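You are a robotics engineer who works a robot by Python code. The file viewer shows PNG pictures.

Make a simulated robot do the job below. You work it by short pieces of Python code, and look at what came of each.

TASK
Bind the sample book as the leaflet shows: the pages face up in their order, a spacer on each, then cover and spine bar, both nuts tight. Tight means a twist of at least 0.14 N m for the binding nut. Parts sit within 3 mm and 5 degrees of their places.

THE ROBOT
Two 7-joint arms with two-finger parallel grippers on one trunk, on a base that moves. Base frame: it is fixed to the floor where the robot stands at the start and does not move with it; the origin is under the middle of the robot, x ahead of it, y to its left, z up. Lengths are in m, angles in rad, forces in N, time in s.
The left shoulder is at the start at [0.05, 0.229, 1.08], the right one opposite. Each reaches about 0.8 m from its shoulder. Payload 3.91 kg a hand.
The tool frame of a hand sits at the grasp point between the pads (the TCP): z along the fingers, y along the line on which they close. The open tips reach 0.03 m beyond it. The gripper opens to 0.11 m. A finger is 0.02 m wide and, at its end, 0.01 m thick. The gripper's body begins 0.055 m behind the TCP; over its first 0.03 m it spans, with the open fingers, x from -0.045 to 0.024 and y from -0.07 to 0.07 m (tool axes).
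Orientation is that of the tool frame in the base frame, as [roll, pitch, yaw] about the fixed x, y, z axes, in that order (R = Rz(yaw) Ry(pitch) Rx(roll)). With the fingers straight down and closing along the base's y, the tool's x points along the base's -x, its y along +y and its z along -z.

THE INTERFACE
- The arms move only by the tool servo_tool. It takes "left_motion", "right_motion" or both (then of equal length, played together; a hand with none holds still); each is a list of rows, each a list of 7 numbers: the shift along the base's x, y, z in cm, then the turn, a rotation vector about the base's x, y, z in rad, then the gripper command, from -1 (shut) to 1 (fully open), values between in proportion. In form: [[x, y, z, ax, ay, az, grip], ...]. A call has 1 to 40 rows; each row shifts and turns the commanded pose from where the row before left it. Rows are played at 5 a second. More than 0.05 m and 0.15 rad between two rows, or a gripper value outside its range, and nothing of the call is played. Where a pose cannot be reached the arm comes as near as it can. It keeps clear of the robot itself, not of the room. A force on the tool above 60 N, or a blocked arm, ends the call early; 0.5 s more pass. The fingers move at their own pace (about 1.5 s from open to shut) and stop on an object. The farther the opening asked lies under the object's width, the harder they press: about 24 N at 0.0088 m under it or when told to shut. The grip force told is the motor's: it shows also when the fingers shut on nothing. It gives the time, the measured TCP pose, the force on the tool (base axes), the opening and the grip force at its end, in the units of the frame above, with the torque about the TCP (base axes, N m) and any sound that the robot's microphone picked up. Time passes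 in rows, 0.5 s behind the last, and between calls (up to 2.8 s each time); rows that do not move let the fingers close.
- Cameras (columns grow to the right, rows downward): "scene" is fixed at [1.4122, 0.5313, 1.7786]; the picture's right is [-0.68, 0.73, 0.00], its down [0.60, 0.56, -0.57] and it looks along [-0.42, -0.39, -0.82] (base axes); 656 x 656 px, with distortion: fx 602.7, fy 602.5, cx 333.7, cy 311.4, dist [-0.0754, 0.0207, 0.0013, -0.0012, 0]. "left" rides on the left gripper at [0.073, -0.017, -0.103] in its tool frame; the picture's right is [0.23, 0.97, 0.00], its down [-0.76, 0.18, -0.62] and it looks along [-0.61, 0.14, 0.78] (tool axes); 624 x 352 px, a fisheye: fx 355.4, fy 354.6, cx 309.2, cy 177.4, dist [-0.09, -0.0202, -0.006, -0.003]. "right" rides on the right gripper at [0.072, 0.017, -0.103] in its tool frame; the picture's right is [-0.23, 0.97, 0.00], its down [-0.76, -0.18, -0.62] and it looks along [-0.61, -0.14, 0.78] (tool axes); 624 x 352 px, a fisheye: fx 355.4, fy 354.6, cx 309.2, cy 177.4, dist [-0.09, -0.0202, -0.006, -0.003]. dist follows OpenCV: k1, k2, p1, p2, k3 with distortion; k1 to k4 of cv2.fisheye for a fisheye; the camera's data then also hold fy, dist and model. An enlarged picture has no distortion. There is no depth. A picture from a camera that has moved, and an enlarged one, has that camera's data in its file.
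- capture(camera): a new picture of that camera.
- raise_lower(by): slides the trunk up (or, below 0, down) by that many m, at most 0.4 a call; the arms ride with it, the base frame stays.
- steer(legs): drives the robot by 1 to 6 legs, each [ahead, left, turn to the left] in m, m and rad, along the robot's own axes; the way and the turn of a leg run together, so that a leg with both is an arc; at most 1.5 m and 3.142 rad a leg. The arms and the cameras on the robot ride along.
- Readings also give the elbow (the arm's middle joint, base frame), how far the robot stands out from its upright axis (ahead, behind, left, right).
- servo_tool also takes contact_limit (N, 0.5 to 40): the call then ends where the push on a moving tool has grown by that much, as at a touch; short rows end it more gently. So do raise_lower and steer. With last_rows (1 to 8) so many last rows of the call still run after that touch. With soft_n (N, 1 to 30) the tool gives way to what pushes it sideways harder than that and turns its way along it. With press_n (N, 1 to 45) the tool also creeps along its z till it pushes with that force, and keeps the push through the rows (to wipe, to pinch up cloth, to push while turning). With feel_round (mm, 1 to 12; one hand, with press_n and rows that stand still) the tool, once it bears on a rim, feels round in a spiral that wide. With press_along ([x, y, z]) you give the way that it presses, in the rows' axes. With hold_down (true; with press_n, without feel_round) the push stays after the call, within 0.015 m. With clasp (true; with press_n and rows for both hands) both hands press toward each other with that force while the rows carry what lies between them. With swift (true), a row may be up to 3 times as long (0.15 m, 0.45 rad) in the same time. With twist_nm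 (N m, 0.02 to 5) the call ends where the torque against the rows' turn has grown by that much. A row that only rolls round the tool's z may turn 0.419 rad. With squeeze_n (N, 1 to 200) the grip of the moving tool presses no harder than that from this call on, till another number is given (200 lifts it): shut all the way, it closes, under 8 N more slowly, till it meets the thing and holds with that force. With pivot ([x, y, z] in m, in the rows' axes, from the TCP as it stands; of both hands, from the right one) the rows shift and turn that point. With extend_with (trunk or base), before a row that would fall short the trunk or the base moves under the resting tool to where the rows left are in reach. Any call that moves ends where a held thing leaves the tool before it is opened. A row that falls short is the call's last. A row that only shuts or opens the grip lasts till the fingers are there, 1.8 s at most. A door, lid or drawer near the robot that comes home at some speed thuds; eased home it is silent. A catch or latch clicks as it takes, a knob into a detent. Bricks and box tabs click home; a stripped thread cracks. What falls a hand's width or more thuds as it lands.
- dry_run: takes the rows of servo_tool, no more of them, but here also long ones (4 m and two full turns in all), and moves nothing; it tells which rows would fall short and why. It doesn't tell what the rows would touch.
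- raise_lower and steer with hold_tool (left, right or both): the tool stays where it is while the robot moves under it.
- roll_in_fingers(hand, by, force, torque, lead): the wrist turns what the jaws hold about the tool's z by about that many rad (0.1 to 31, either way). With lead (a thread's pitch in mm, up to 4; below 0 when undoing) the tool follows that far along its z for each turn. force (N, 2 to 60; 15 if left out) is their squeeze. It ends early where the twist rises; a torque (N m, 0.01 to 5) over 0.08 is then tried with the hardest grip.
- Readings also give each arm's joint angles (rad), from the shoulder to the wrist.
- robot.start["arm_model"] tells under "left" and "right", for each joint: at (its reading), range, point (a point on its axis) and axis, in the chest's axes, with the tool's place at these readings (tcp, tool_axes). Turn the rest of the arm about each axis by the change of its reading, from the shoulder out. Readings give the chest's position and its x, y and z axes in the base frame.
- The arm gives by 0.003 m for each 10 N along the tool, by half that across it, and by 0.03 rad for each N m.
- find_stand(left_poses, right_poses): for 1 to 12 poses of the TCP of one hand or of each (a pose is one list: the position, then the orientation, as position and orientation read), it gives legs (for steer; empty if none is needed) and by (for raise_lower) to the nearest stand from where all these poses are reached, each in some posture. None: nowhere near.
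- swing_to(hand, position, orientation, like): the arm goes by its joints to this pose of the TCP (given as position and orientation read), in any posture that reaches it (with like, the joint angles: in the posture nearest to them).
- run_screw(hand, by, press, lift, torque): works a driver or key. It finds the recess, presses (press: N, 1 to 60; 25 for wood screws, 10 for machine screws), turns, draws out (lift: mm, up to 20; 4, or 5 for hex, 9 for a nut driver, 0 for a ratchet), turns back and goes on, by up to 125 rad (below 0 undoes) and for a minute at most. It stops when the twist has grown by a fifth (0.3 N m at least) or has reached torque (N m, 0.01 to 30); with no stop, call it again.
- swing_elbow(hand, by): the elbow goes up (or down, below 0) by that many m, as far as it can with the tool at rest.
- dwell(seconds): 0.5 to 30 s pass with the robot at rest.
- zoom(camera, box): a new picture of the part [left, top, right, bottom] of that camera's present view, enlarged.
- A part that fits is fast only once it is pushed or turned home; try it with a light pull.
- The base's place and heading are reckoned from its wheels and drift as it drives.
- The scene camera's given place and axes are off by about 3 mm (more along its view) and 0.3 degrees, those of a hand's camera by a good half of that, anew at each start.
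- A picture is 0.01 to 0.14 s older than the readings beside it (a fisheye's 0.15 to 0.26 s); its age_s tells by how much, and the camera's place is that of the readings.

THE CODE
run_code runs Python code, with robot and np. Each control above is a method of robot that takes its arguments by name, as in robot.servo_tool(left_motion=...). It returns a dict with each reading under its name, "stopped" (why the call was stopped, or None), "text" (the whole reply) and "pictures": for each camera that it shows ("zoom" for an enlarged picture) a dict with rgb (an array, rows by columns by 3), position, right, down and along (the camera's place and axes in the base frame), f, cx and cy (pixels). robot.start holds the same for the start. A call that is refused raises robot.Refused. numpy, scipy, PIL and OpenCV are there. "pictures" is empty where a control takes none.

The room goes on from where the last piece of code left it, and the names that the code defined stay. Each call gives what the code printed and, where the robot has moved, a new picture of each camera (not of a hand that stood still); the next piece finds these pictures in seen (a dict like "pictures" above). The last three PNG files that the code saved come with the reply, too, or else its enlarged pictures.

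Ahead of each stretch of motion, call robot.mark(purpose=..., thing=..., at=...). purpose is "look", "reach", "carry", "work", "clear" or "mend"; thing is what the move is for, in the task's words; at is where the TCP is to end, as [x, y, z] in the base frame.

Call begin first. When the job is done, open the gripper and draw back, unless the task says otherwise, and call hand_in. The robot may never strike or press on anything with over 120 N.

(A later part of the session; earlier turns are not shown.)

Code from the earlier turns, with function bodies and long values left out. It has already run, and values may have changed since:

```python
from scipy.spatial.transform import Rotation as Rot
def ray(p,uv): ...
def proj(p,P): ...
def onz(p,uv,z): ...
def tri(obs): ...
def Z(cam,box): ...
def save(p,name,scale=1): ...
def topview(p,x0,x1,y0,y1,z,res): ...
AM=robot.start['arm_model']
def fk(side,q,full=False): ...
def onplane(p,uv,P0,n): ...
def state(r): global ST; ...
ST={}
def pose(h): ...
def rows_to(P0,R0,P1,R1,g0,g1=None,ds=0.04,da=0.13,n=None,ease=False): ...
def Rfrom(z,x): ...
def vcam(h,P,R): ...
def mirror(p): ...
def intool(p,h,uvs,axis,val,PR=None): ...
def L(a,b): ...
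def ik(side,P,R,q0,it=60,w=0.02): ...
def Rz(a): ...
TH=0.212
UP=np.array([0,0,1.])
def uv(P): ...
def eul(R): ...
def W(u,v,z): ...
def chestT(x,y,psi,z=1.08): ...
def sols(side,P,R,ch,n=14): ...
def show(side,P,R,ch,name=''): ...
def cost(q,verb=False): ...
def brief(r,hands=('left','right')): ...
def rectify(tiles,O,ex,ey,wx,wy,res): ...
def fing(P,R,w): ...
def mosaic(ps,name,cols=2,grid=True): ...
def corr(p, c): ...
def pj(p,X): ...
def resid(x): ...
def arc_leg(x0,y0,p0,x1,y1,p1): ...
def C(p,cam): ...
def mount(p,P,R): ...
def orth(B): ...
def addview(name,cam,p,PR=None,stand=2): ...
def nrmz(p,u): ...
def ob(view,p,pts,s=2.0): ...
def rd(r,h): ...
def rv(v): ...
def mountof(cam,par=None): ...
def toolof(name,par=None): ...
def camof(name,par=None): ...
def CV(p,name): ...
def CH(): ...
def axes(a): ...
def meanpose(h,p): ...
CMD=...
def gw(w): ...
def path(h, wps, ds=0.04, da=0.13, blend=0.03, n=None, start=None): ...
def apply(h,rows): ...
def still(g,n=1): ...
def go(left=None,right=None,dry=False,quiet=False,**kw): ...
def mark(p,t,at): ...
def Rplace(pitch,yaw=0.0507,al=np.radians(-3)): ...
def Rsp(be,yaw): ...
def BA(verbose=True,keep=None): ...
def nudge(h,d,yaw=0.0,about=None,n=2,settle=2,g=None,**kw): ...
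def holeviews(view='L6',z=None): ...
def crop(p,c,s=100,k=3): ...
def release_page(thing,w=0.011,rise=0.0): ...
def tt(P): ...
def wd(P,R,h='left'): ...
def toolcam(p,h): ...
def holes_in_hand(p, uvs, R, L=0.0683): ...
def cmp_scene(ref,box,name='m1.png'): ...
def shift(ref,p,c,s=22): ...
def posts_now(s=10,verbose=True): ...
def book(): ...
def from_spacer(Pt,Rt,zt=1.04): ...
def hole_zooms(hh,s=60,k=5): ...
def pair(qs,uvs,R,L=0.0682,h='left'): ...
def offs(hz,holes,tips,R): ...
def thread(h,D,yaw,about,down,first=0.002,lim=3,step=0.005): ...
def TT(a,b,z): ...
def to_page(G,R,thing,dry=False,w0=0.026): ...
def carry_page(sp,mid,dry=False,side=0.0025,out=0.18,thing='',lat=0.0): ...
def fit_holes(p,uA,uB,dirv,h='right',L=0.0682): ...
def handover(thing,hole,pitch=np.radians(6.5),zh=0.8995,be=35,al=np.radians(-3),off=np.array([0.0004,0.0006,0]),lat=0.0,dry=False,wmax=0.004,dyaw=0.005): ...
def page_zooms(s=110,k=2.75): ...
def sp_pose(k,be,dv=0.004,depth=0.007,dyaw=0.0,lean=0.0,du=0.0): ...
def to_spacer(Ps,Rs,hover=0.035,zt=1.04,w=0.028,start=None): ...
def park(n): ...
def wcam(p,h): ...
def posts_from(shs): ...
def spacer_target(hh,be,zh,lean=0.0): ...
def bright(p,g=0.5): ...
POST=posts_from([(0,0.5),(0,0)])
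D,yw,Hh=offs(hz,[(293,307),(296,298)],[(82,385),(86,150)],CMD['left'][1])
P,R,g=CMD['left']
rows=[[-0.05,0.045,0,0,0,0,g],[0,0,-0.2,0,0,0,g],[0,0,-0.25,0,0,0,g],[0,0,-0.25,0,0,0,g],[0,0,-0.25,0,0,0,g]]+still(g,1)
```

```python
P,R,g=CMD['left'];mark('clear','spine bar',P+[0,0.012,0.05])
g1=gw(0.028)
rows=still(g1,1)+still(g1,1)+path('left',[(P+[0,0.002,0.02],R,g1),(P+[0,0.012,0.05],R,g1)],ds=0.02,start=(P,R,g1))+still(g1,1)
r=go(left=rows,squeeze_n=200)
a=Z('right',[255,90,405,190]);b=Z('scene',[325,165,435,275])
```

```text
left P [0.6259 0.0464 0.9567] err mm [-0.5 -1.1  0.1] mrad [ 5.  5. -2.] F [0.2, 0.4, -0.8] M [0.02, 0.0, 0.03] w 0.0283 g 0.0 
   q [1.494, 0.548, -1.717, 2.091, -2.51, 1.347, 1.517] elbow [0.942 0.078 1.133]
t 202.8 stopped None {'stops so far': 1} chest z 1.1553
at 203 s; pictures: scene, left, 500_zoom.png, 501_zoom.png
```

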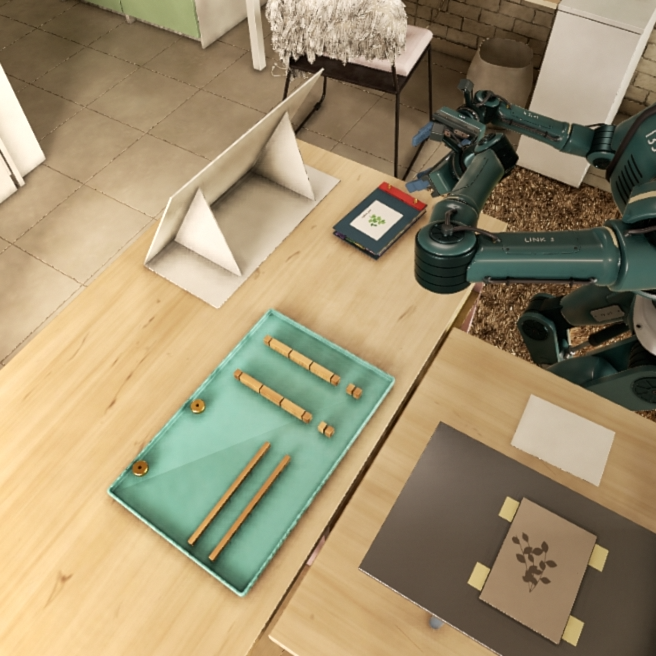

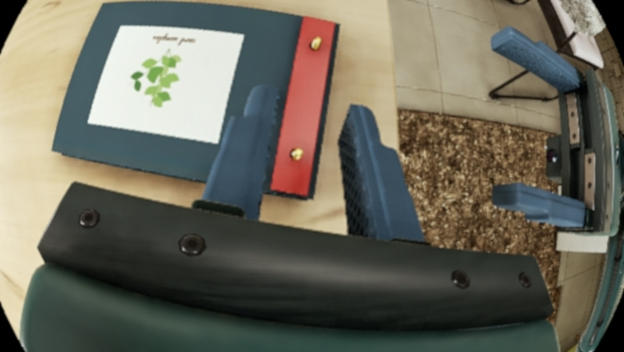

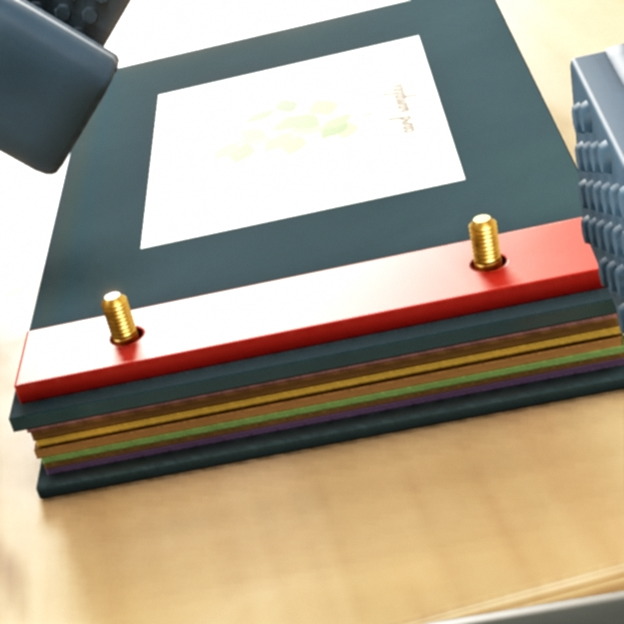

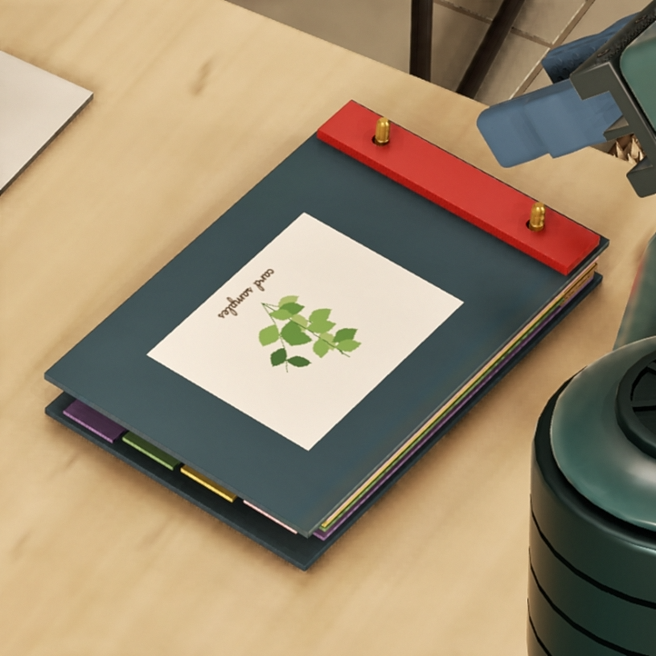

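```python
for h in('left','right'): print(h,np.round(AM[h]['range'],2).tolist())
print({k:v for k,v in ST.items() if 'pictures' not in k})
sc=CV(seen['scene'],'sc')
for n,p in dict(ch1=(396,177),ch2=(429,140),ch3=(284,88),ch4=(323,110),post=(262,70),white1=(45,160),white2=(22,186),white3=(0,203),cab=(203,48),cab2=(243,22),box1=(513,163),box2=(576,187),pot=(500,100)).items():
    print(n,uv(onz(sc,[p],0)[0]).round(3))
```

```text
left [[-1.15, 2.97], [-0.4, 2.57], [-2.57, 2.57], [0.03, 2.51], [-2.86, 2.86], [-2.01, 2.01], [-3.0, 3.0]]
right [[-1.15, 2.97], [-0.4, 2.57], [-2.57, 2.57], [0.03, 2.51], [-2.86, 2.86], [-2.01, 2.01], [-3.0, 3.0]]
{'stopped': None, 'time': 202.8, 'left_position': [0.6259, 0.0464, 0.9567], 'left_orientation': [-3.129, -0.779, -1.533], 'left_wrist_force': [0.2, 0.4, -0.8], 'left_moment': [0.02, 0.0, 0.03], 'left_gripper_width': 0.0283, 'left_grip_force': 0.0, 'left_joint angles': [1.494, 0.548, -1.717, 2.091, -2.51, 1.347, 1.517], 'left_elbow': [0.9041, 0.2748, 1.1334], 'right_position': [0.5042, -0.0056, 0.9441], 'right_orientation': [-0.058, -1.521, -3.031], 'right_wrist_force': [0.4, -0.7, -1.0], 'right_moment': [0.04, 0.04, -0.03], 'right_gripper_width': 0.0753, 'right_grip_force': 0.1, 'right_joint angles': [0.389, 0.346, -0.293, 1.489, -1.176, 1.141, -1.368], 'right_elbow': [0.1856, 0.2518, 0.8944], 'trunk travel left (down, up)': [-0.378, 0.125], 'robot x, y, heading': [0.4641, 0.5024, -1.346], 'stands out': [0.556, 0.295, 0.434, 0.392], 'chest position': [0.4635, 0.5013, 1.1553], 'chest axes': [[0.2272, -0.9738, 0.0], [0.9738, 0.2272, 0.0001], [-0.0001, 0.0, 1.0]], 'arm_model': {'left': {'at': [1.93836, 0.56444, -1.542, 1.22924, -1.3453, 1.88338, -2.43508], 'range': [[-1.15192, 2.96706], [-0.40143, 2.56563], [-2.56563, 2.56563], [0.03491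, 2.51327], [-2.86234, 2.86234], [-2.00713, 2.00713], [-3.00197, 3.00197]], 'point': [[0.05, 0.1646, 0.0], [0.05, 0.229, 0.0], [0.1233, 0.2787, 0.0282], [0.3042, 0.3779, 0.0985], [0.3853, 0.3345, 0.1323], [0.5332, 0.2087, 0.1951], [0.5332, 0.2087, 0.1401]], 'axis': [[0.0, -1.0, 0.0], [-0.3593, 0.0, 0.9332], [-0.7885, -0.5349, -0.3035], [0.3735, -0.0243, -0.9273], [-0.7246, 0.6165, -0.308], [0.648, 0.7616, -0.0001], [-0.0003, 0.0003, 1.0]], 'slides': [False, False, False, False, False, False, False], 'tcp': [0.5332, 0.2087, 0.0051], 'tool_axes': [[-1.0, -0.0015, -0.0003], [-0.0015, 1.0, -0.0003], [0.0003, -0.0003, -1.0]]}, 'right': {'at': [1.91463, 0.72955, -1.14005, 2.02755, -1.00007, 2.00992, -1.65457], 'range': [[-1.15192, 2.96706], [-0.40143, 2.56563], [-2.56563, 2.56563], [0.03491, 2.51327], [-2.86234, 2.86234], [-2.00713, 2.00713], [-3.00197, 3.00197]], 'point': [[0.05, -0.1646, 0.0], [0.05, -0.229, 0.0], [0.1153, -0.291, 0.0234], [0.2762, -0.4221, 0.0899], [0.2998, -0.3415, 0.1405], [0.3153, -0.1575, 0.2272], [0.3153, -0.1575, 0.1722]], 'axis': [[0.0, -1.0, 0.0], [0.3372, 0.0, -0.9414], [0.7018, -0.6665, 0.2513], [-0.5684, -0.3113, 0.7616], [0.0758, 0.9019, 0.4252], [-0.9965, 0.0838, 0.0], [0.0, 0.0, -1.0]], 'slides': [False, False, False, False, False, False, False], 'tcp': [0.3153, -0.1575, 0.0372], 'tool_axes': [[-1.0, 0.0, 0.0], [0.0, 1.0, 0.0], [0.0, 0.0, -1.0]]}}, "right joints allow a turn about the tool's z of": [5.585, -1.571], 'cut short': 'leg 1', 'stops so far': 1, 'stopped in leg 1': "the robot was blocked (the scanner: something stands in the base's way); the commanded pose is now the measured one", "left joints allow a turn about the tool's z of": [5.236, -2.094], 'left_mean force': [-0.26, -0.11, -0.01], 'right_mean force': [0.31, 0.14, -0.1], 'stopped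 in row 4 (left hand)': "the force on the tool changed by as much as was asked; the commanded pose now lies on the row's line, as far along as the tool got", 'stopped in row 5 (left hand)': "the force on the tool changed by as much as was asked; the commanded pose now lies on the row's line, as far along as the tool got"}
ch1 [-0.345 -0.557  0.   ]
ch2 [-0.646 -0.54   0.   ]
ch3 [-0.648 -1.339  0.   ]
ch4 [-0.591 -1.076 -0.   ]
post [-0.725 -1.526  0.   ]
white1 [ 0.343 -1.986  0.   ]
white2 [ 0.517 -1.946  0.   ]
white3 [ 0.639 -1.949  0.   ]
cab [-0.742 -1.926  0.   ]
cab2 [-1.07  -1.897  0.   ]
box1 [-0.696 -0.15   0.   ]
box2 [-0.692  0.141  0.   ]
pot [-1.109 -0.37   0.   ]
at 203 s; pictures: none, as the robot has not moved
```

```python
def chest(u,v,psi,z=1.155): return W(u,v,z),Rz(psi+TH)
def Rv(ang): # fingers down, camera side pointing to world angle ang
    return Rfrom(-UP,[np.cos(ang),np.sin(ang),0])
tvang=0.157+np.pi/2
N1=np.array([1.235,0.057,0.896]);N2=np.array([1.3674,0.0736,0.896])
c=chest(1.15,-0.885,np.radians(115))
show('right',N1,Rv(tvang),c,'R near, cam far');show('right',N1,Rv(tvang+np.pi),c,'R near, cam robot side')
c=chest(1.40,-0.885,np.radians(65))
show('left',N2,Rv(tvang),c,'L far, cam far');show('left',N2,Rv(tvang+np.pi),c,'L far, cam robot side')
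c=chest(0.235,-0.09,0)
for a in (0,90,180,270):
    show('right',POST[0]+[0,0,0.028],Rv(np.radians(a)),c,'R post A cam %d'%a)
for a in (0,90,180,270):
    show('left',POST[1]+[0,0,0.028],Rv(np.radians(a)),c,'L post B cam %d'%a)
for a in (90,270):
    show('left',np.array([0.812,0.05,0.897]),Rv(np.radians(a)),c,'L stop cam %d'%a)
```

```text
R near, cam far wrist dist 0.556
    [ 1.37 -0.26  1.41  0.99 -1.35 -1.55  2.92] elbow uv [ 1.15 -0.5   1.1 ]
    [ 1.34  0.7  -1.36  0.99 -1.75  1.53  0.77] elbow uv [ 1.4  -0.44  1.1 ]
    [ 1.53 -0.26  1.74  0.99  1.5   1.39 -0.24] elbow uv [ 1.15 -0.49  1.14]
R near, cam robot side wrist dist 0.556
    [ 1.27  0.68 -1.21  0.99  1.29 -1.58  0.76] elbow uv [ 1.4  -0.45  1.09]
    [ 1.45  0.71 -1.58  0.99 -1.6   1.44 -2.36] elbow uv [ 1.4  -0.44  1.12]
    [ 1.3  -0.24  1.26  0.99 -1.22 -1.62 -0.21] elbow uv [ 1.16 -0.5   1.08]
    [ 1.39 -0.26  1.45  0.99  1.76  1.53  2.91] elbow uv [ 1.15 -0.5   1.1 ]
L far, cam far wrist dist 0.549
    [ 1.54  0.68 -1.76  1.04 -1.49  1.38  0.73] elbow uv [ 1.16 -0.44  1.14]
    [ 1.38 -0.33  1.44  1.04 -1.38 -1.54  2.82] elbow uv [ 1.41 -0.51  1.1 ]
    [ 1.29 -0.31  1.26  1.04  1.91  1.62 -0.3 ] elbow uv [ 1.41 -0.51  1.08]
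    [ 1.35  0.68 -1.37  1.04  1.39 -1.53 -2.42] elbow uv [ 1.16 -0.44  1.1 ]
    [ 1.6  -0.31  1.89  1.04  1.39  1.32 -0.32] elbow uv [ 1.41 -0.5   1.16]
    [ 1.06 -0.17  0.73  1.04  2.41  1.85 -0.14] elbow uv [ 1.37 -0.51  1.02]
L far, cam robot side wrist dist 0.549
    [ 1.44 -0.33  1.56  1.04  1.66  1.48  2.81] elbow uv [ 1.41 -0.51  1.12]
    [ 1.32  0.68 -1.32  1.04  1.36 -1.55  0.72] elbow uv [ 1.16 -0.44  1.1 ]
    [ 1.46  0.69 -1.6   1.04 -1.6   1.44 -2.41] elbow uv [ 1.16 -0.44  1.13]
R post A cam 0 wrist dist 0.360
    [ 1.53  0.54 -1.67  2.01 -1.65  1.47  1.69] elbow uv [ 0.56 -0.46  1.14]
    [ 1.53  0.54 -1.68  2.01  1.49 -1.47 -1.45] elbow uv [ 0.56 -0.46  1.14]
R post A cam 90 wrist dist 0.360
    [ 1.44  0.54 -1.58  2.01 -1.7   1.55  0.12] elbow uv [ 0.56 -0.46  1.12]
R post A cam 180 wrist dist 0.360
    [ 1.41  0.54 -1.54  2.01  1.43 -1.58  1.68] elbow uv [ 0.56 -0.46  1.11]
    [ 1.58  0.53 -1.73  2.01 -1.63  1.43 -1.44] elbow uv [ 0.56 -0.46  1.15]
R post A cam 270 wrist dist 0.360
    [ 1.52  0.54 -1.66  2.01  1.48 -1.48  0.12] elbow uv [ 0.56 -0.46  1.14]
L post B cam 0 wrist dist 0.411
    [ 1.62  0.25 -1.76  1.8  -1.56  1.39  1.33] elbow uv [0.59 0.2  1.17]
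    [ 1.48  0.26 -1.61  1.8   1.47 -1.53 -1.82] elbow uv [0.59 0.2  1.13]
L post B cam 90 wrist dist 0.411
    [ 1.51  0.26 -1.64  1.8  -1.65  1.5   2.9 ] elbow uv [0.59 0.2  1.13]
    [ 1.47  0.26 -1.61  1.8   1.47 -1.53 -0.25] elbow uv [0.59 0.2  1.13]
L post B cam 180 wrist dist 0.411
    [ 1.59  0.25 -1.73  1.8  -1.59  1.42 -1.81] elbow uv [0.59 0.2  1.16]
    [ 1.47  0.26 -1.6   1.8   1.46 -1.54  1.32] elbow uv [0.59 0.2  1.12]
L post B cam 270 wrist dist 0.411
    [ 1.64  0.25 -1.78  1.8  -1.55  1.37 -0.24] elbow uv [0.59 0.2  1.17]
    [ 1.56  0.26 -1.69  1.8   1.53 -1.45  2.9 ] elbow uv [0.59 0.2  1.15]
L stop cam 90 wrist dist 0.585
    [ 1.35 -0.12 -1.34  0.72  1.24 -1.57 -0.97] elbow uv [0.58 0.08 1.09]
    [ 1.16 -0.22 -0.78  0.72  0.64 -1.75 -1.1 ] elbow uv [0.57 0.06 1.05]
    [ 1.41 -0.11 -1.5   0.72 -1.74  1.51  2.19] elbow uv [0.59 0.08 1.11]
L stop cam 270 wrist dist 0.585
    [ 1.48 -0.11 -1.66  0.72 -1.57  1.45 -0.95] elbow uv [0.59 0.08 1.12]
    [ 1.37 -0.12 -1.39  0.72  1.29 -1.55  2.18] elbow uv [0.59 0.08 1.1 ]
at 203 s; pictures: none, as the robot has not moved
```

```python
def RB(a,l,z):
    x,y,ps=ST['robot x, y, heading'];return np.array([x,y,0])+Rz(ps)@[a,l,z]
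ps=ST['robot x, y, heading'][2];g40=gw(0.045)
PL=RB(0.31,0.22,1.0);RL=Rv(ps+np.radians(22));PR=RB(0.33,-0.22,1.0);RR=Rv(ps+np.radians(152))
L=path('left',[(CMD['left'][0]+[0.0,0.04,0.03],None,None),(PL,RL,g40)],da=0.12)
Rr=path('right',[(PR,RR,g40)],da=0.13)
n=max(len(L),len(Rr));print(len(L),len(Rr))
L=path('left',[(PL,RL,g40)],n=n);Rr=path('right',[(PR,RR,g40)],n=n)
go(left=L,right=Rr,dry=True)
c,Rc=CH()
for h,rows in(('left',L),('right',Rr)):
    P,R,g=CMD[h];q=np.array(ST[h+'_joint angles'])
    for i,w in enumerate(rows):
        P=P+np.array(w[:3])/100;R=Rot.from_rotvec(w[3:6]).as_matrix()@R
        q,e=ik(h,Rc.T@(P-c),Rc.T@R,q,it=20)
        if i%3==0 or i==len(rows)-1: print(h,i,uv(P).round(3),'tip z %.3f'%(P+0.03*R[:,2])[2],q.round(2),round(e,4),uv(c+Rc@fk(h,q,True)[2][3]).round(2))
```

```text
11 17
17 every row is in reach
left 0 [ 0.627 -0.08   0.958] tip z 0.936 [ 1.54  0.56 -1.75  2.11 -2.47  1.35  1.55] 0.0 [0.94 0.08 1.14]
left 3 [ 0.658 -0.048  0.966] tip z 0.942 [ 1.62  0.64 -1.75  2.2  -2.25  1.39  1.61] 0.0 [0.96 0.09 1.16]
left 6 [ 0.688 -0.016  0.974] tip z 0.947 [ 1.68  0.74 -1.72  2.27 -2.04  1.43  1.64] 0.0 [0.99 0.11 1.18]
left 9 [0.718 0.017 0.982] tip z 0.954 [ 1.72  0.85 -1.7   2.32 -1.83  1.46  1.66] 0.0 [1.01 0.13 1.19]
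left 12 [0.748 0.049 0.991] tip z 0.961 [ 1.76  0.97 -1.69  2.36 -1.64  1.5   1.66] 0.0 [1.04 0.16 1.19]
left 15 [0.778 0.081 0.999] tip z 0.969 [ 1.79  1.1  -1.67  2.38 -1.46  1.56  1.64] 0.0 [1.06 0.2  1.19]
left 16 [0.783 0.086 1.   ] tip z 0.970 [ 1.79  1.12 -1.67  2.39 -1.43  1.57  1.64] 0.0 [1.06 0.2  1.19]
right 0 [ 0.488 -0.107  0.947] tip z 0.947 [ 0.41  0.41 -0.34  1.51 -1.15  1.13 -1.37] 0.0 [0.22 0.2  0.9 ]
right 3 [ 0.46  -0.074  0.957] tip z 0.949 [ 0.55  0.65 -0.53  1.63 -1.14  1.21 -1.39] 0.0 [0.15 0.19 0.95]
right 6 [ 0.432 -0.042  0.967] tip z 0.951 [ 0.76  0.86 -0.75  1.77 -1.16  1.29 -1.41] 0.0 [0.11 0.18 1.01]
right 9 [ 0.404 -0.01   0.978] tip z 0.955 [ 1.03  1.   -1.    1.92 -1.22  1.38 -1.43] 0.0 [0.08 0.17 1.07]
right 12 [0.376 0.023 0.988] tip z 0.960 [ 1.34  1.07 -1.26  2.09 -1.32  1.48 -1.43] 0.0 [0.07 0.17 1.12]
right 15 [0.348 0.055 0.998] tip z 0.968 [ 1.63  1.1  -1.52  2.29 -1.44  1.6  -1.42] 0.0 [0.07 0.18 1.17]
right 16 [0.344 0.061 1.   ] tip z 0.970 [ 1.7   1.1  -1.58  2.32 -1.45  1.61 -1.42] 0.0 [0.07 0.18 1.18]
at 203 s; pictures: scene
```

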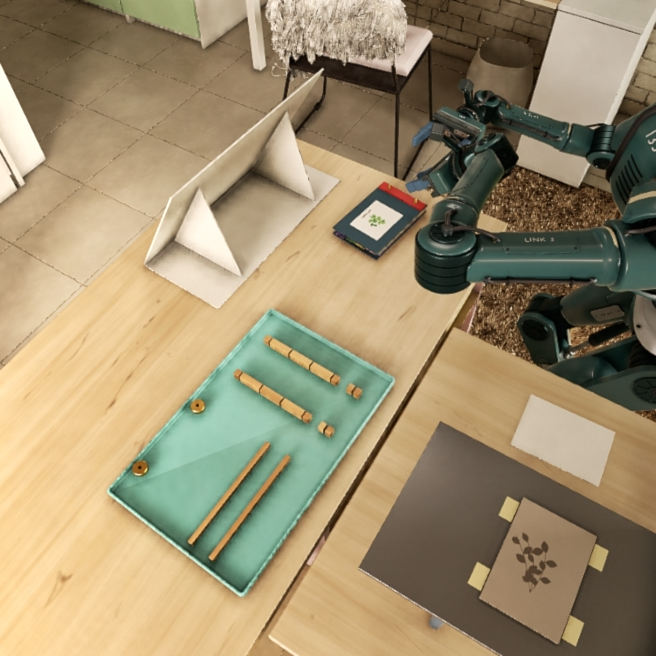

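```python
mark('clear','spine bar',PL)
r=go(left=L,right=Rr)
print(ST['stands out'],ST['robot x, y, heading'])
```

```text
left P [0.7483 0.2489 0.9998] err mm [ 0.6 -0.3 -0.2] mrad [-3. -1.  2.] F [-0.6, 0.2, -0.8] M [0.01, -0.01, -0.01] w 0.0437 g 0.0 
   q [1.578, 1.114, -1.45, 2.382, -1.477, 1.656, 1.653] elbow [1.059 0.198 1.164]
right P [0.3233 0.1315 0.9993] err mm [ 0.1 -0.2 -0.7] mrad [-2.  1. -5.] F [-0.1, -0.2, 0.2] M [-0.01, -0.02, -0.02] w 0.045 g 0.0 
   q [1.175, 1.035, -1.011, 2.323, -1.574, 1.864, -1.414] elbow [0.078 0.173 1.103]
t 206.8 stopped None {'stops so far': 1} chest z 1.1594
[0.399, 0.295, 0.557, 0.553] [0.4641, 0.5024, -1.346]
at 207 s; pictures: scene, right, left
```

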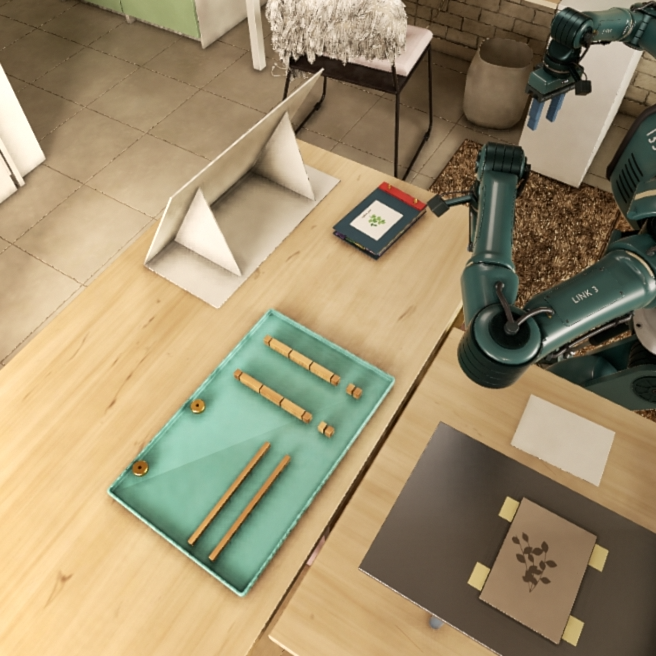

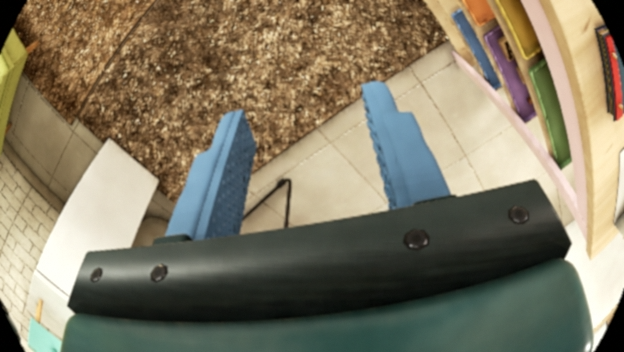

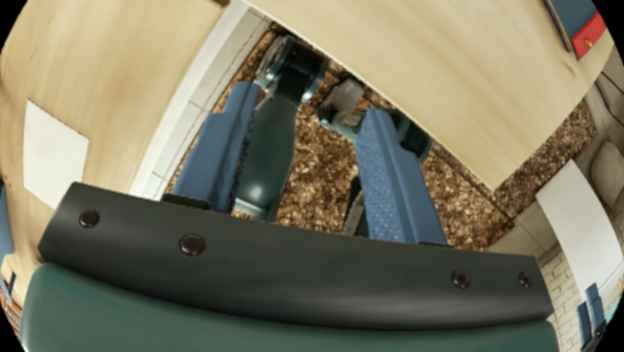

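```python
def tf(u,v,p): P=W(u,v,0);return (P[0],P[1],np.radians(p)+TH)
def simleg(s,leg,n=20):
    x,y,p=s;out=[]
    for i in range(n*10):
        d=Rz(p+leg[2]/(20*n))[:2,:2]@np.array(leg[:2])/(10*n);x+=d[0];y+=d[1];p+=leg[2]/(10*n)
        if i%10==9: out.append((x,y,p))
    return out
def rectd(p,u0,u1,v0,v1): return np.hypot(max(u0-p[0],0,p[0]-u1),max(v0-p[1],0,p[1]-v1))
def route(wps,s=None):
    s=tuple(s or ST['robot x, y, heading']);legs=[]
    x0,y0,p0=ST['robot x, y, heading'];rel=lambda X:Rz(-p0)@(np.array(X)-[x0,y0,0])
    pts={h+k:rel(X) for h in('left','right') for k,X in(('cam',pose(h)[0]+pose(h)[1]@[0.073,0,-0.1]),('tcp',pose(h)[0]),('elb',ST[h+'_elbow']))}
    for w in wps:
        t=tf(*w);leg=arc_leg(*s,*t);legs.append(leg);tr=simleg(s,leg)
        B=[uv([x,y,0]) for x,y,p in tr]
        print(np.round(leg,3),'table %.3f'%min(min(rectd(b,0.545,2,-0.565,0.087),rectd(b,0.842,1.45,0.093,0.8)) for b in B),'chair %.3f'%min(rectd(b,-0.7,-0.27,-1.15,-0.5) for b in B),
          {k:round(min(rectd(uv(np.array([x,y,0])+Rz(p)@X),0.62,1.045,-0.42,-0.28) for x,y,p in tr),2) for k,X in pts.items()})
        s=t
    return legs
legs=route([(0.17,0.12,-15),(0.17,-0.60,20),(0.58,-0.95,88),(1.15,-0.885,115)])
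```

```text
[-0.025 -0.51   1.296] table 0.307 chair 0.760 {'leftcam': np.float64(0.32), 'lefttcp': np.float64(0.38), 'leftelb': np.float64(0.51), 'rightcam': np.float64(0.29), 'righttcp': np.float64(0.21), 'rightelb': np.float64(0.37)}
[-0.032 -0.731  0.611] table 0.377 chair 0.406 {'leftcam': np.float64(0.18), 'lefttcp': np.float64(0.23), 'leftelb': np.float64(0.48), 'rightcam': np.float64(0.23), 'righttcp': np.float64(0.17), 'rightelb': np.float64(0.36)}
[-0.045 -0.57   1.187] table 0.352 chair 0.448 {'leftcam': np.float64(0.2), 'lefttcp': np.float64(0.24), 'leftelb': np.float64(0.49), 'rightcam': np.float64(0.27), 'righttcp': np.float64(0.21), 'rightelb': np.float64(0.33)}
[-0.05  -0.577  0.471] table 0.320 chair 0.879 {'leftcam': np.float64(0.22), 'lefttcp': np.float64(0.27), 'leftelb': np.float64(0.49), 'rightcam': np.float64(0.2), 'righttcp': np.float64(0.14), 'rightelb': np.float64(0.32)}
at 207 s; pictures: none, as the robot has not moved
```

```python
mark('reach','binding nut',N1)
r=state(robot.steer(legs=legs[:2]));x,y,p=ST['robot x, y, heading'];print(r['stopped'],r['time'],uv([x,y,0]),np.degrees(p-TH))
if not r['stopped']:
    legs2=route([(0.58,-0.95,88),(1.15,-0.885,115)])
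    r=state(robot.steer(legs=legs2[:1]));x,y,p=ST['robot x, y, heading'];print(r['stopped'],r['time'],uv([x,y,0]),np.degrees(p-TH))
for h in('left','right'): robot.capture(camera=h)
```

```text
None 218.0 [ 0.1926 -0.6058  0.    ] 22.17346667156286
[-0.064 -0.544  1.149] table 0.339 chair 0.471 {'leftcam': np.float64(0.19), 'lefttcp': np.float64(0.23), 'leftelb': np.float64(0.49), 'rightcam': np.float64(0.27), 'righttcp': np.float64(0.21), 'rightelb': np.float64(0.33)}
[-0.05  -0.577  0.471] table 0.320 chair 0.879 {'leftcam': np.float64(0.22), 'lefttcp': np.float64(0.27), 'leftelb': np.float64(0.49), 'rightcam': np.float64(0.2), 'righttcp': np.float64(0.14), 'rightelb': np.float64(0.32)}
None 223.2 [ 0.5818 -0.9542  0.    ] 88.29279622965986
at 223 s; pictures: scene, right, left
```

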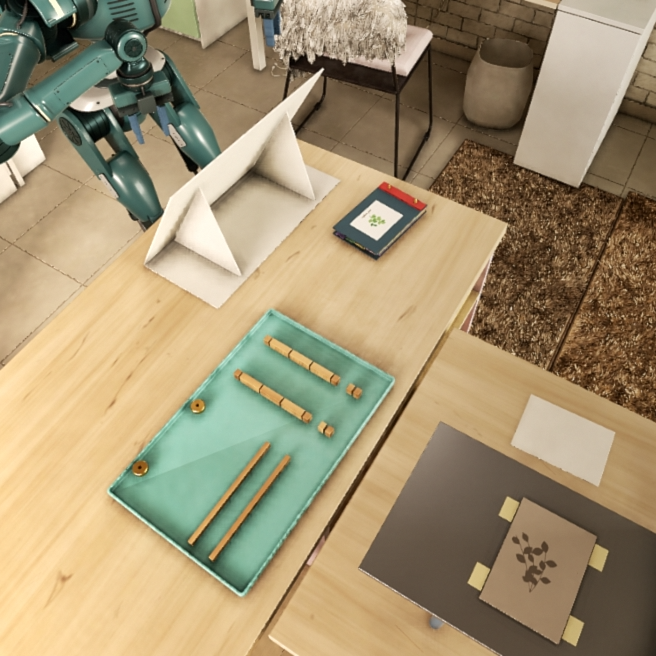

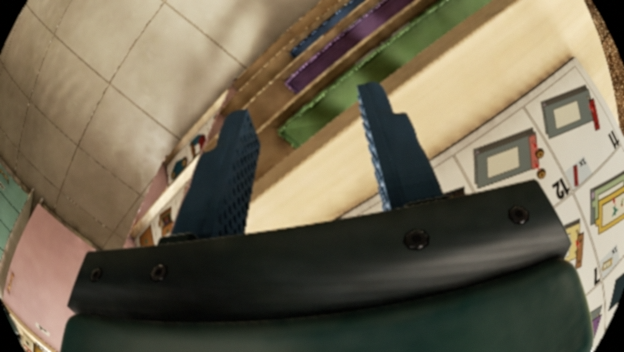

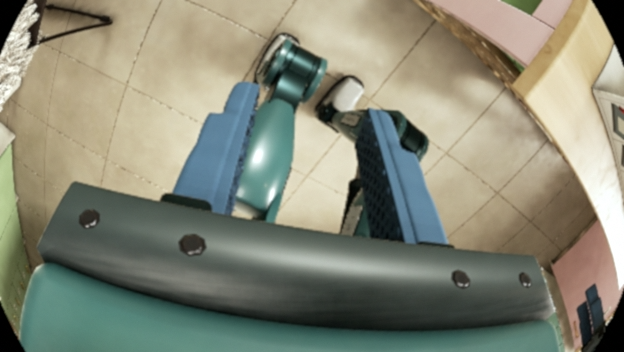

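```python
p=wcam(seen['right'],'right')
print(uv(onz(p,[(253,208),(340,150),(430,75),(520,8)],0.8595)).round(3))
print(uv(onz(p,[(250,185),(340,125),(490,0)],0.8595)).round(3))
p=wcam(seen['left'],'left');print('corner',uv(onz(p,[(520,88)],0.8595)).round(3))
sc=CV(seen['scene'],'sc');P,R=pose('right');w=ST['right_gripper_width']
tips=[P+R@[0,s*(w/2+0.005),0.03] for s in(1,-1)];print(proj(sc,tips))
z=Z('scene',[100,75,210,185]);zc=CV(z,'sc');print(proj(zc,tips))
print(uv(onz(sc,[(0,371),(80,290),(140,229)],0.8595)).round(3))
z2=Z('right',[430,70,624,264])
```

```text
[[ 0.96  -0.55   0.86 ]
 [ 0.856 -0.544  0.86 ]
 [ 0.758 -0.55   0.86 ]
 [ 0.652 -0.552  0.86 ]]
[[ 0.94  -0.571  0.86 ]
 [ 0.84  -0.563  0.86 ]
 [ 0.676 -0.572  0.86 ]]
corner [[ 0.531 -0.553  0.86 ]]
[[162.9646 135.6215]
 [138.1205 144.1261]]
[[378.6291 365.3994]
 [233.5611 413.5409]]
[[ 1.347 -0.561  0.86 ]
 [ 1.138 -0.565  0.86 ]
 [ 0.955 -0.571  0.86 ]]
at 223 s; pictures: 512_zoom.png, 513_zoom.png
```

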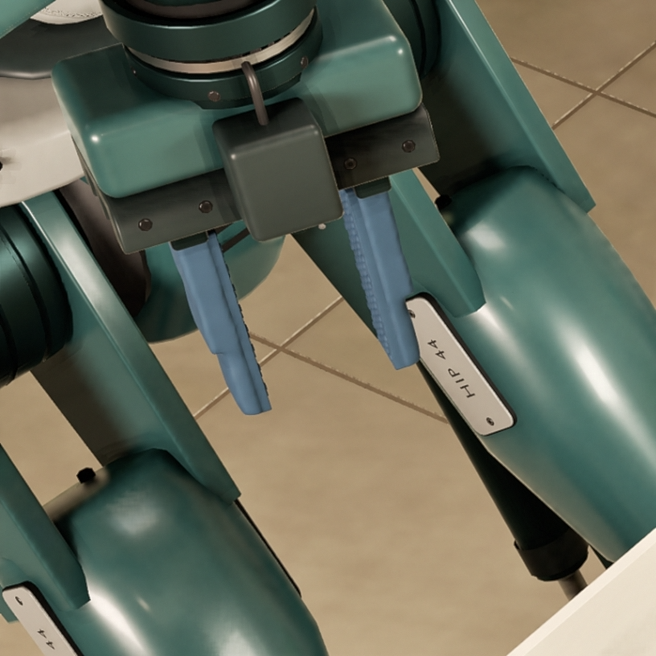

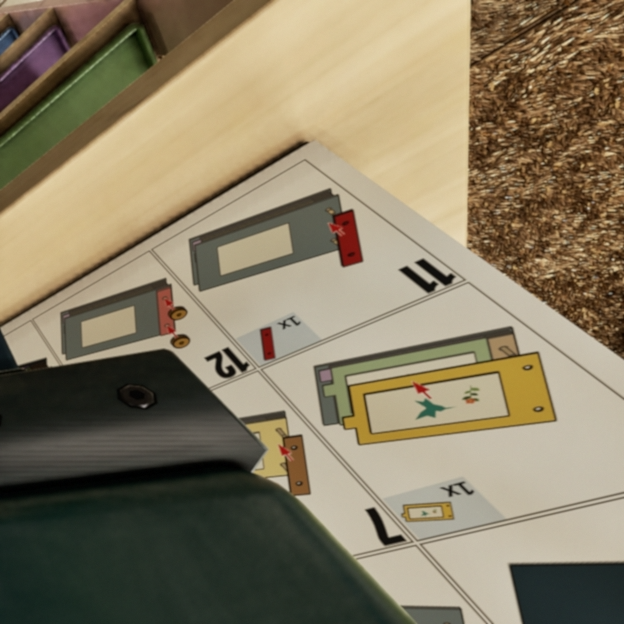

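```python
legs3=route([(1.15,-0.89,116)])
r=state(robot.steer(legs=legs3));x,y,p=ST['robot x, y, heading'];print(r['stopped'],r['time'],uv([x,y,0]),np.degrees(p-TH))
for h in('left','right'):
    CMD[h][0],CMD[h][1]=meanpose(h,robot.capture(camera=h)['pictures'][h])
print(CMD, wd(N1,Rv(0),'right'))
s3=Z('scene',[120,385,220,485])
```

```text
[-0.057 -0.575  0.484] table 0.325 chair 0.880 {'leftcam': np.float64(0.23), 'lefttcp': np.float64(0.28), 'leftelb': np.float64(0.5), 'rightcam': np.float64(0.21), 'righttcp': np.float64(0.14), 'rightelb': np.float64(0.32)}
None 228.9 [ 1.1516 -0.883   0.    ] 116.13854507301785
{'left': [array([ 0.9498, -0.5115,  1.0003]), array([[-0.8655,  0.5009, -0.0012],
       [ 0.5009,  0.8655,  0.0014],
       [ 0.0018,  0.0006, -1.    ]]), -0.18181818181818188], 'right': [array([ 1.2866, -0.2233,  0.9992]), array([[ 0.1693, -0.9856,  0.0005],
       [-0.9856, -0.1693,  0.0025],
       [-0.0024, -0.0009, -1.    ]]), -0.18181818181818188]} 0.5514601844417238
at 229 s; pictures: scene, right, left, 517_zoom.png
```

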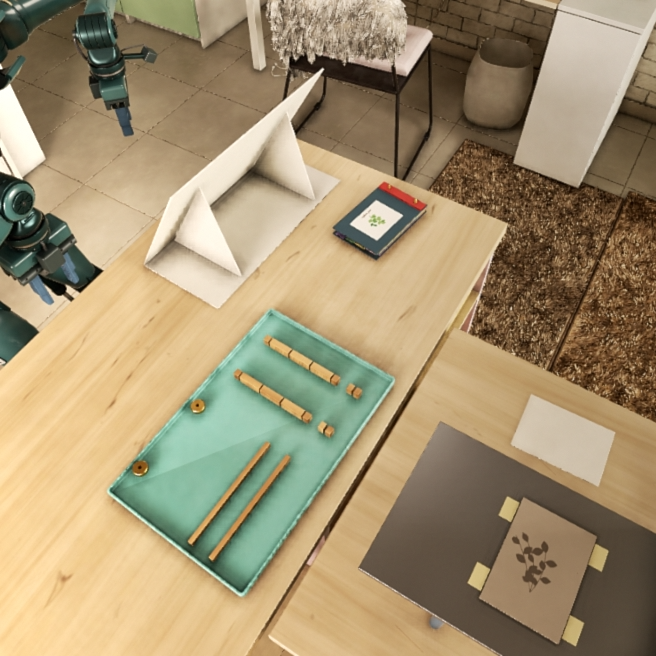

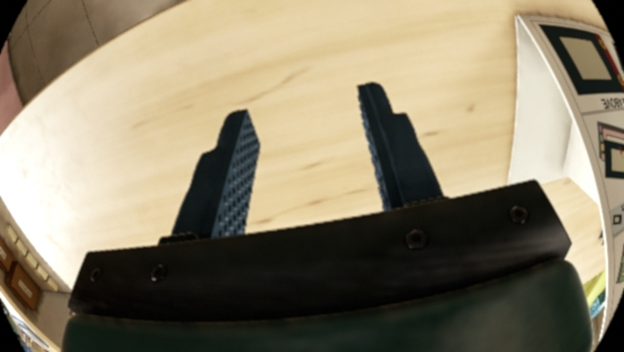

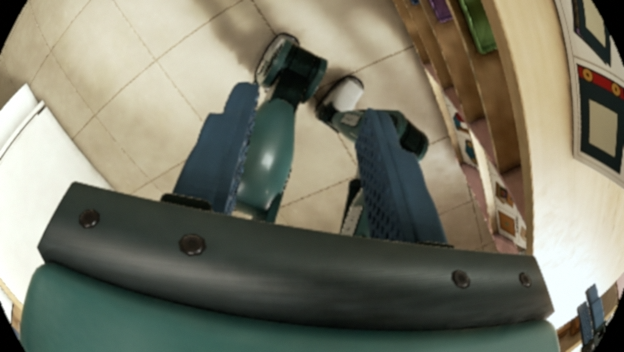

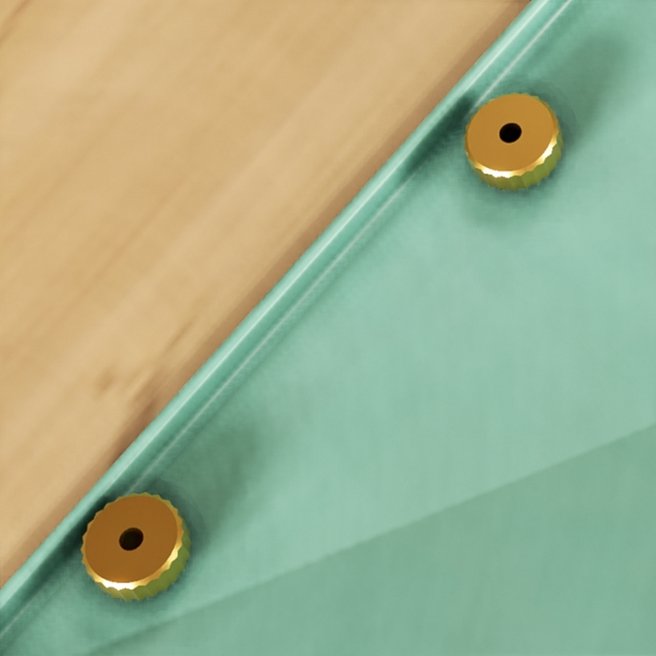

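```python
RN=Rv(tvang+np.pi);H1=np.array([N1[0],N1[1],0.945])
rows=path('right',[(H1+[0.005,-0.04,0.02],RN,g40),(H1,RN,g40)],ds=0.045)+still(g40,2)
go(right=rows,dry=True)
mark('reach','binding nut',N1)
r=go(right=rows)
pr=robot.capture(camera='right')['pictures']['right'];c=proj(wcam(pr,'right'),[[N1[0],N1[1],0.875]])[0];print(c)
zn1=Z('right',[int(c[0]-60),max(0,int(c[1]-60)),int(c[0]+60),max(0,int(c[1]-60))+120])
```

```text
10 every row is in reach
right P [1.2331 0.0573 0.9439] err mm [-1.9  0.3 -1.1] mrad [2. 4. 4.] F [1.3, 0.3, 0.1] M [0.01, 0.01, 0.0] w 0.045 g 0.1 
   q [1.311, 0.723, -1.154, 1.061, -1.861, 1.677, -2.354] elbow [ 1.408 -0.439  1.107]
t 231.2 stopped None {'left_mean force': [0.14, -0.02, -0.39], 'right_mean force': [-0.08, 0.37, -0.2], 'stops so far': 1} chest z 1.1606
[303.966   82.1873]
at 231 s; pictures: scene, right, 522_zoom.png
```

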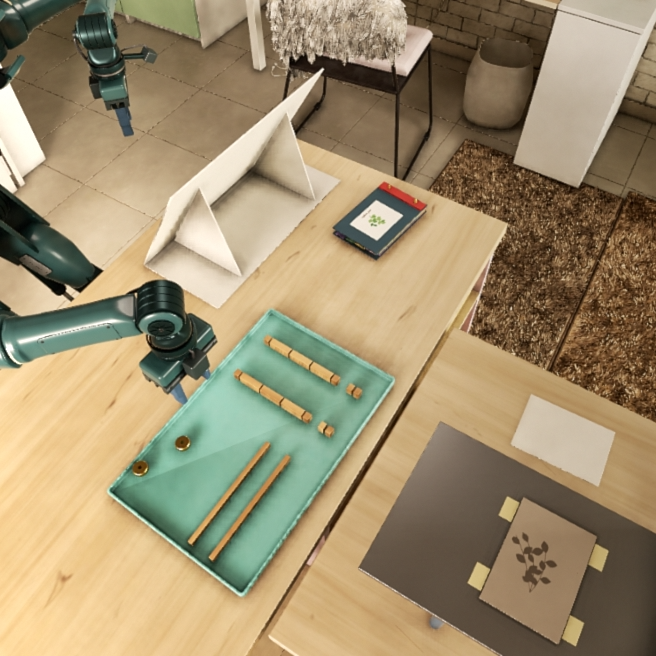

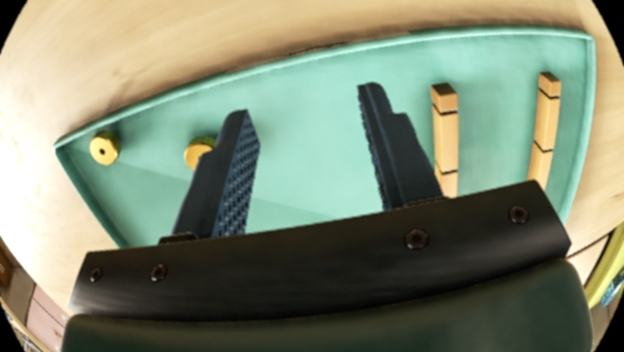

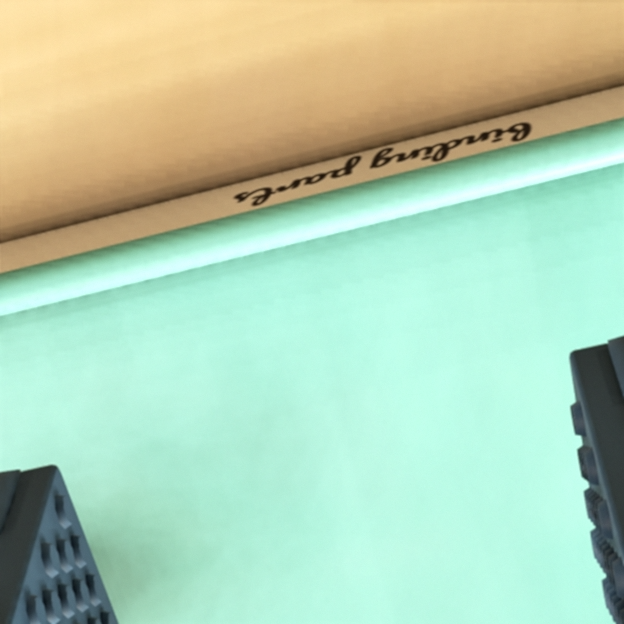

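```python
print(r['text'][:1500])
s4=Z('scene',[120,385,220,485]);zr=Z('right',[80,100,240,200])
sc=CV(s4,'sc')
```

```text
time: 231.2
left_position: [0.9496, -0.5113, 1.0003]
left_orientation: [3.141, -0.003, 2.617]
left_wrist_force: [-0.5, 0.6, -0.3]
left_mean force: [0.14, -0.02, -0.39]
left_moment: [-0.02, 0.04, 0.01]
left_gripper_width: 0.0437
left_grip_force: 0.0
left_joint angles: [1.574, 1.115, -1.452, 2.384, -1.484, 1.653, 1.651]
left_elbow: [0.7957, -0.767, 1.163]
right_position: [1.2331, 0.0573, 0.9439]
right_orientation: [3.138, 0.003, -1.41]
right_wrist_force: [1.3, 0.3, 0.1]
right_mean force: [-0.08, 0.37, -0.2]
right_moment: [0.01, 0.01, 0.0]
right_gripper_width: 0.045
right_grip_force: 0.1
right_joint angles: [1.311, 0.723, -1.154, 1.061, -1.861, 1.677, -2.354]
right_elbow: [1.4688, -0.1325, 1.1068]
right joints allow a turn about the tool's z of: [5.411, -0.524]
trunk travel left (down, up): [-0.379, 0.124]
robot x, y, heading: [1.3118, -0.6209, 2.239]
stands out: [0.629, 0.295, 0.558, 0.488]
chest position: [1.3141, -0.62, 1.1606]
chest axes: [[-0.6189, 0.7855, 0.0], [-0.7855, -0.6189, 0.0], [0.0, 0.0, 1.0]]
stops so far: 1
at 231 s; pictures: 524_zoom.png, 525_zoom.png
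```

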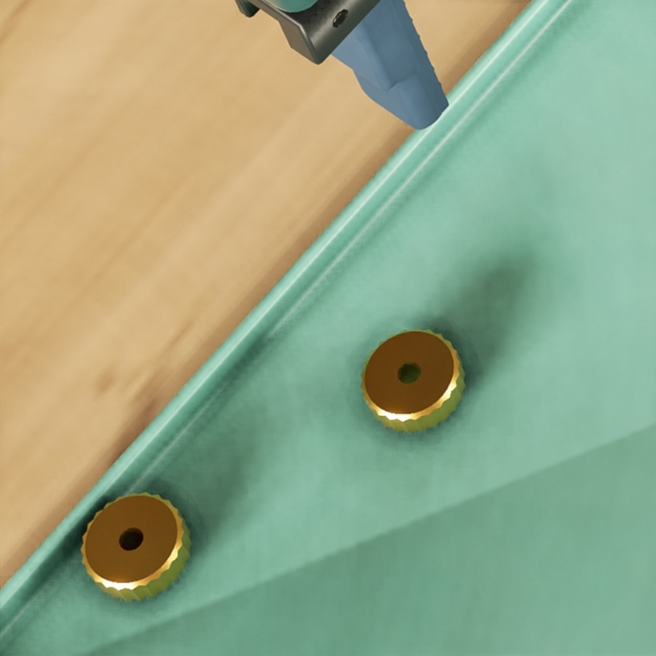

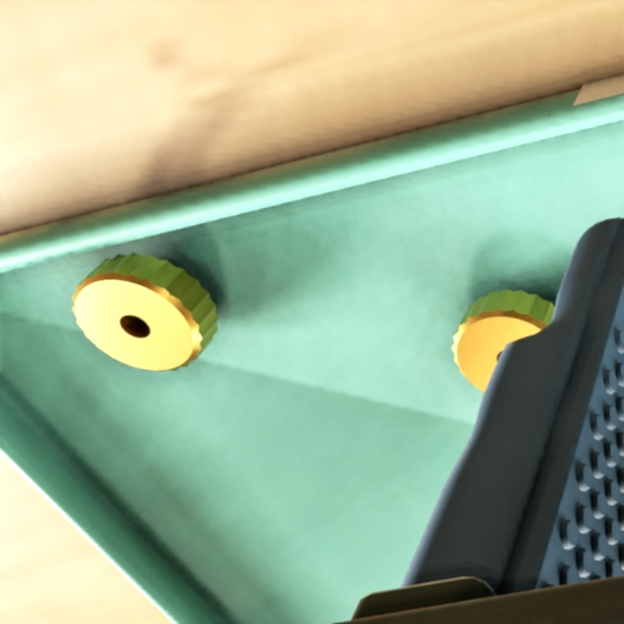

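```python
sc=CV(s4,'sc');hc=wcam(zr,'right')
for z in (0.872,0.877):
    a=onz(sc,[(409,373),(131,539)],z);b=onz(hc,[(512,362),(135,326)],z);print(z,a.round(4).tolist(),b.round(4).tolist(),(b-a).round(4).tolist(),np.linalg.norm(a[0]-a[1]),np.linalg.norm(b[0]-b[1]))
print('old',onz(CV(s3,'sc'),[(510,133)],0.877))
N1n=onz(sc,[(409,373)],0.875)[0]+(onz(hc,[(135,326)],0.875)[0]-onz(sc,[(131,539)],0.875)[0]);print(N1n,uv(N1n),wd(N1n+[0,0,0.02],RN,'right'))
```

```text
0.872 [[1.2967, 0.0886, 0.872], [1.3699, 0.0725, 0.872]] [[1.3024, 0.1051, 0.872], [1.3792, 0.0905, 0.872]] [[0.0057, 0.0165, -0.0], [0.0092, 0.018, 0.0]] 0.07499090748589181 0.07810634934907779
0.877 [[1.2973, 0.0911, 0.877], [1.3702, 0.075, 0.877]] [[1.3003, 0.1016, 0.877], [1.3748, 0.0874, 0.877]] [[0.003, 0.0106, 0.0], [0.0046, 0.0124, 0.0]] 0.07457793872604596 0.07586222746469232
old [[1.2378 0.0584 0.877 ]]
[1.3036 0.1047 0.875 ] [ 1.2964 -0.1719  0.875 ] 0.57161028233981
at 231 s; pictures: none, as the robot has not moved
```

```python
hcA=wcam(zr,'right')
H1=np.array([1.302,0.1030,0.937]);mark('reach','binding nut',[1.302,0.103,0.897])
r=go(right=path('right',[(H1,RN,g40)],ds=0.04)+still(g40,2))
pr=robot.capture(camera='right')['pictures']['right'];c=proj(wcam(pr,'right'),[[1.302,0.103,0.875],[1.376,0.088,0.875]]);print(c)
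def zat(h,c,s=40): 
    x=int(np.clip(c[0]-s,0,624-2*s));y=int(np.clip(c[1]-s,0,352-2*s));return Z(h,[x,y,x+2*s,y+2*s])
zn1=zat('right',c[0]);zn2=zat('right',c[1])
```

```text
right P [1.3041 0.1022 0.9368] err mm [ 2.1 -0.8 -0.2] mrad [2. 4. 4.] F [-0.5, 0.6, 0.7] M [0.0, -0.01, -0.01] w 0.045 g 0.1 
   q [1.314, 0.801, -1.154, 0.913, -1.852, 1.635, -2.569] elbow [ 1.431 -0.444  1.112]
t 232.5 stopped None {'left_mean force': [-0.18, 0.01, -0.12], 'right_mean force': [-0.04, -0.23, -0.11], 'stops so far': 1} chest z 1.1606
[[309.393   87.2223]
 [167.974   76.8808]]
at 233 s; pictures: scene, right, 528_zoom.png, 529_zoom.png
```

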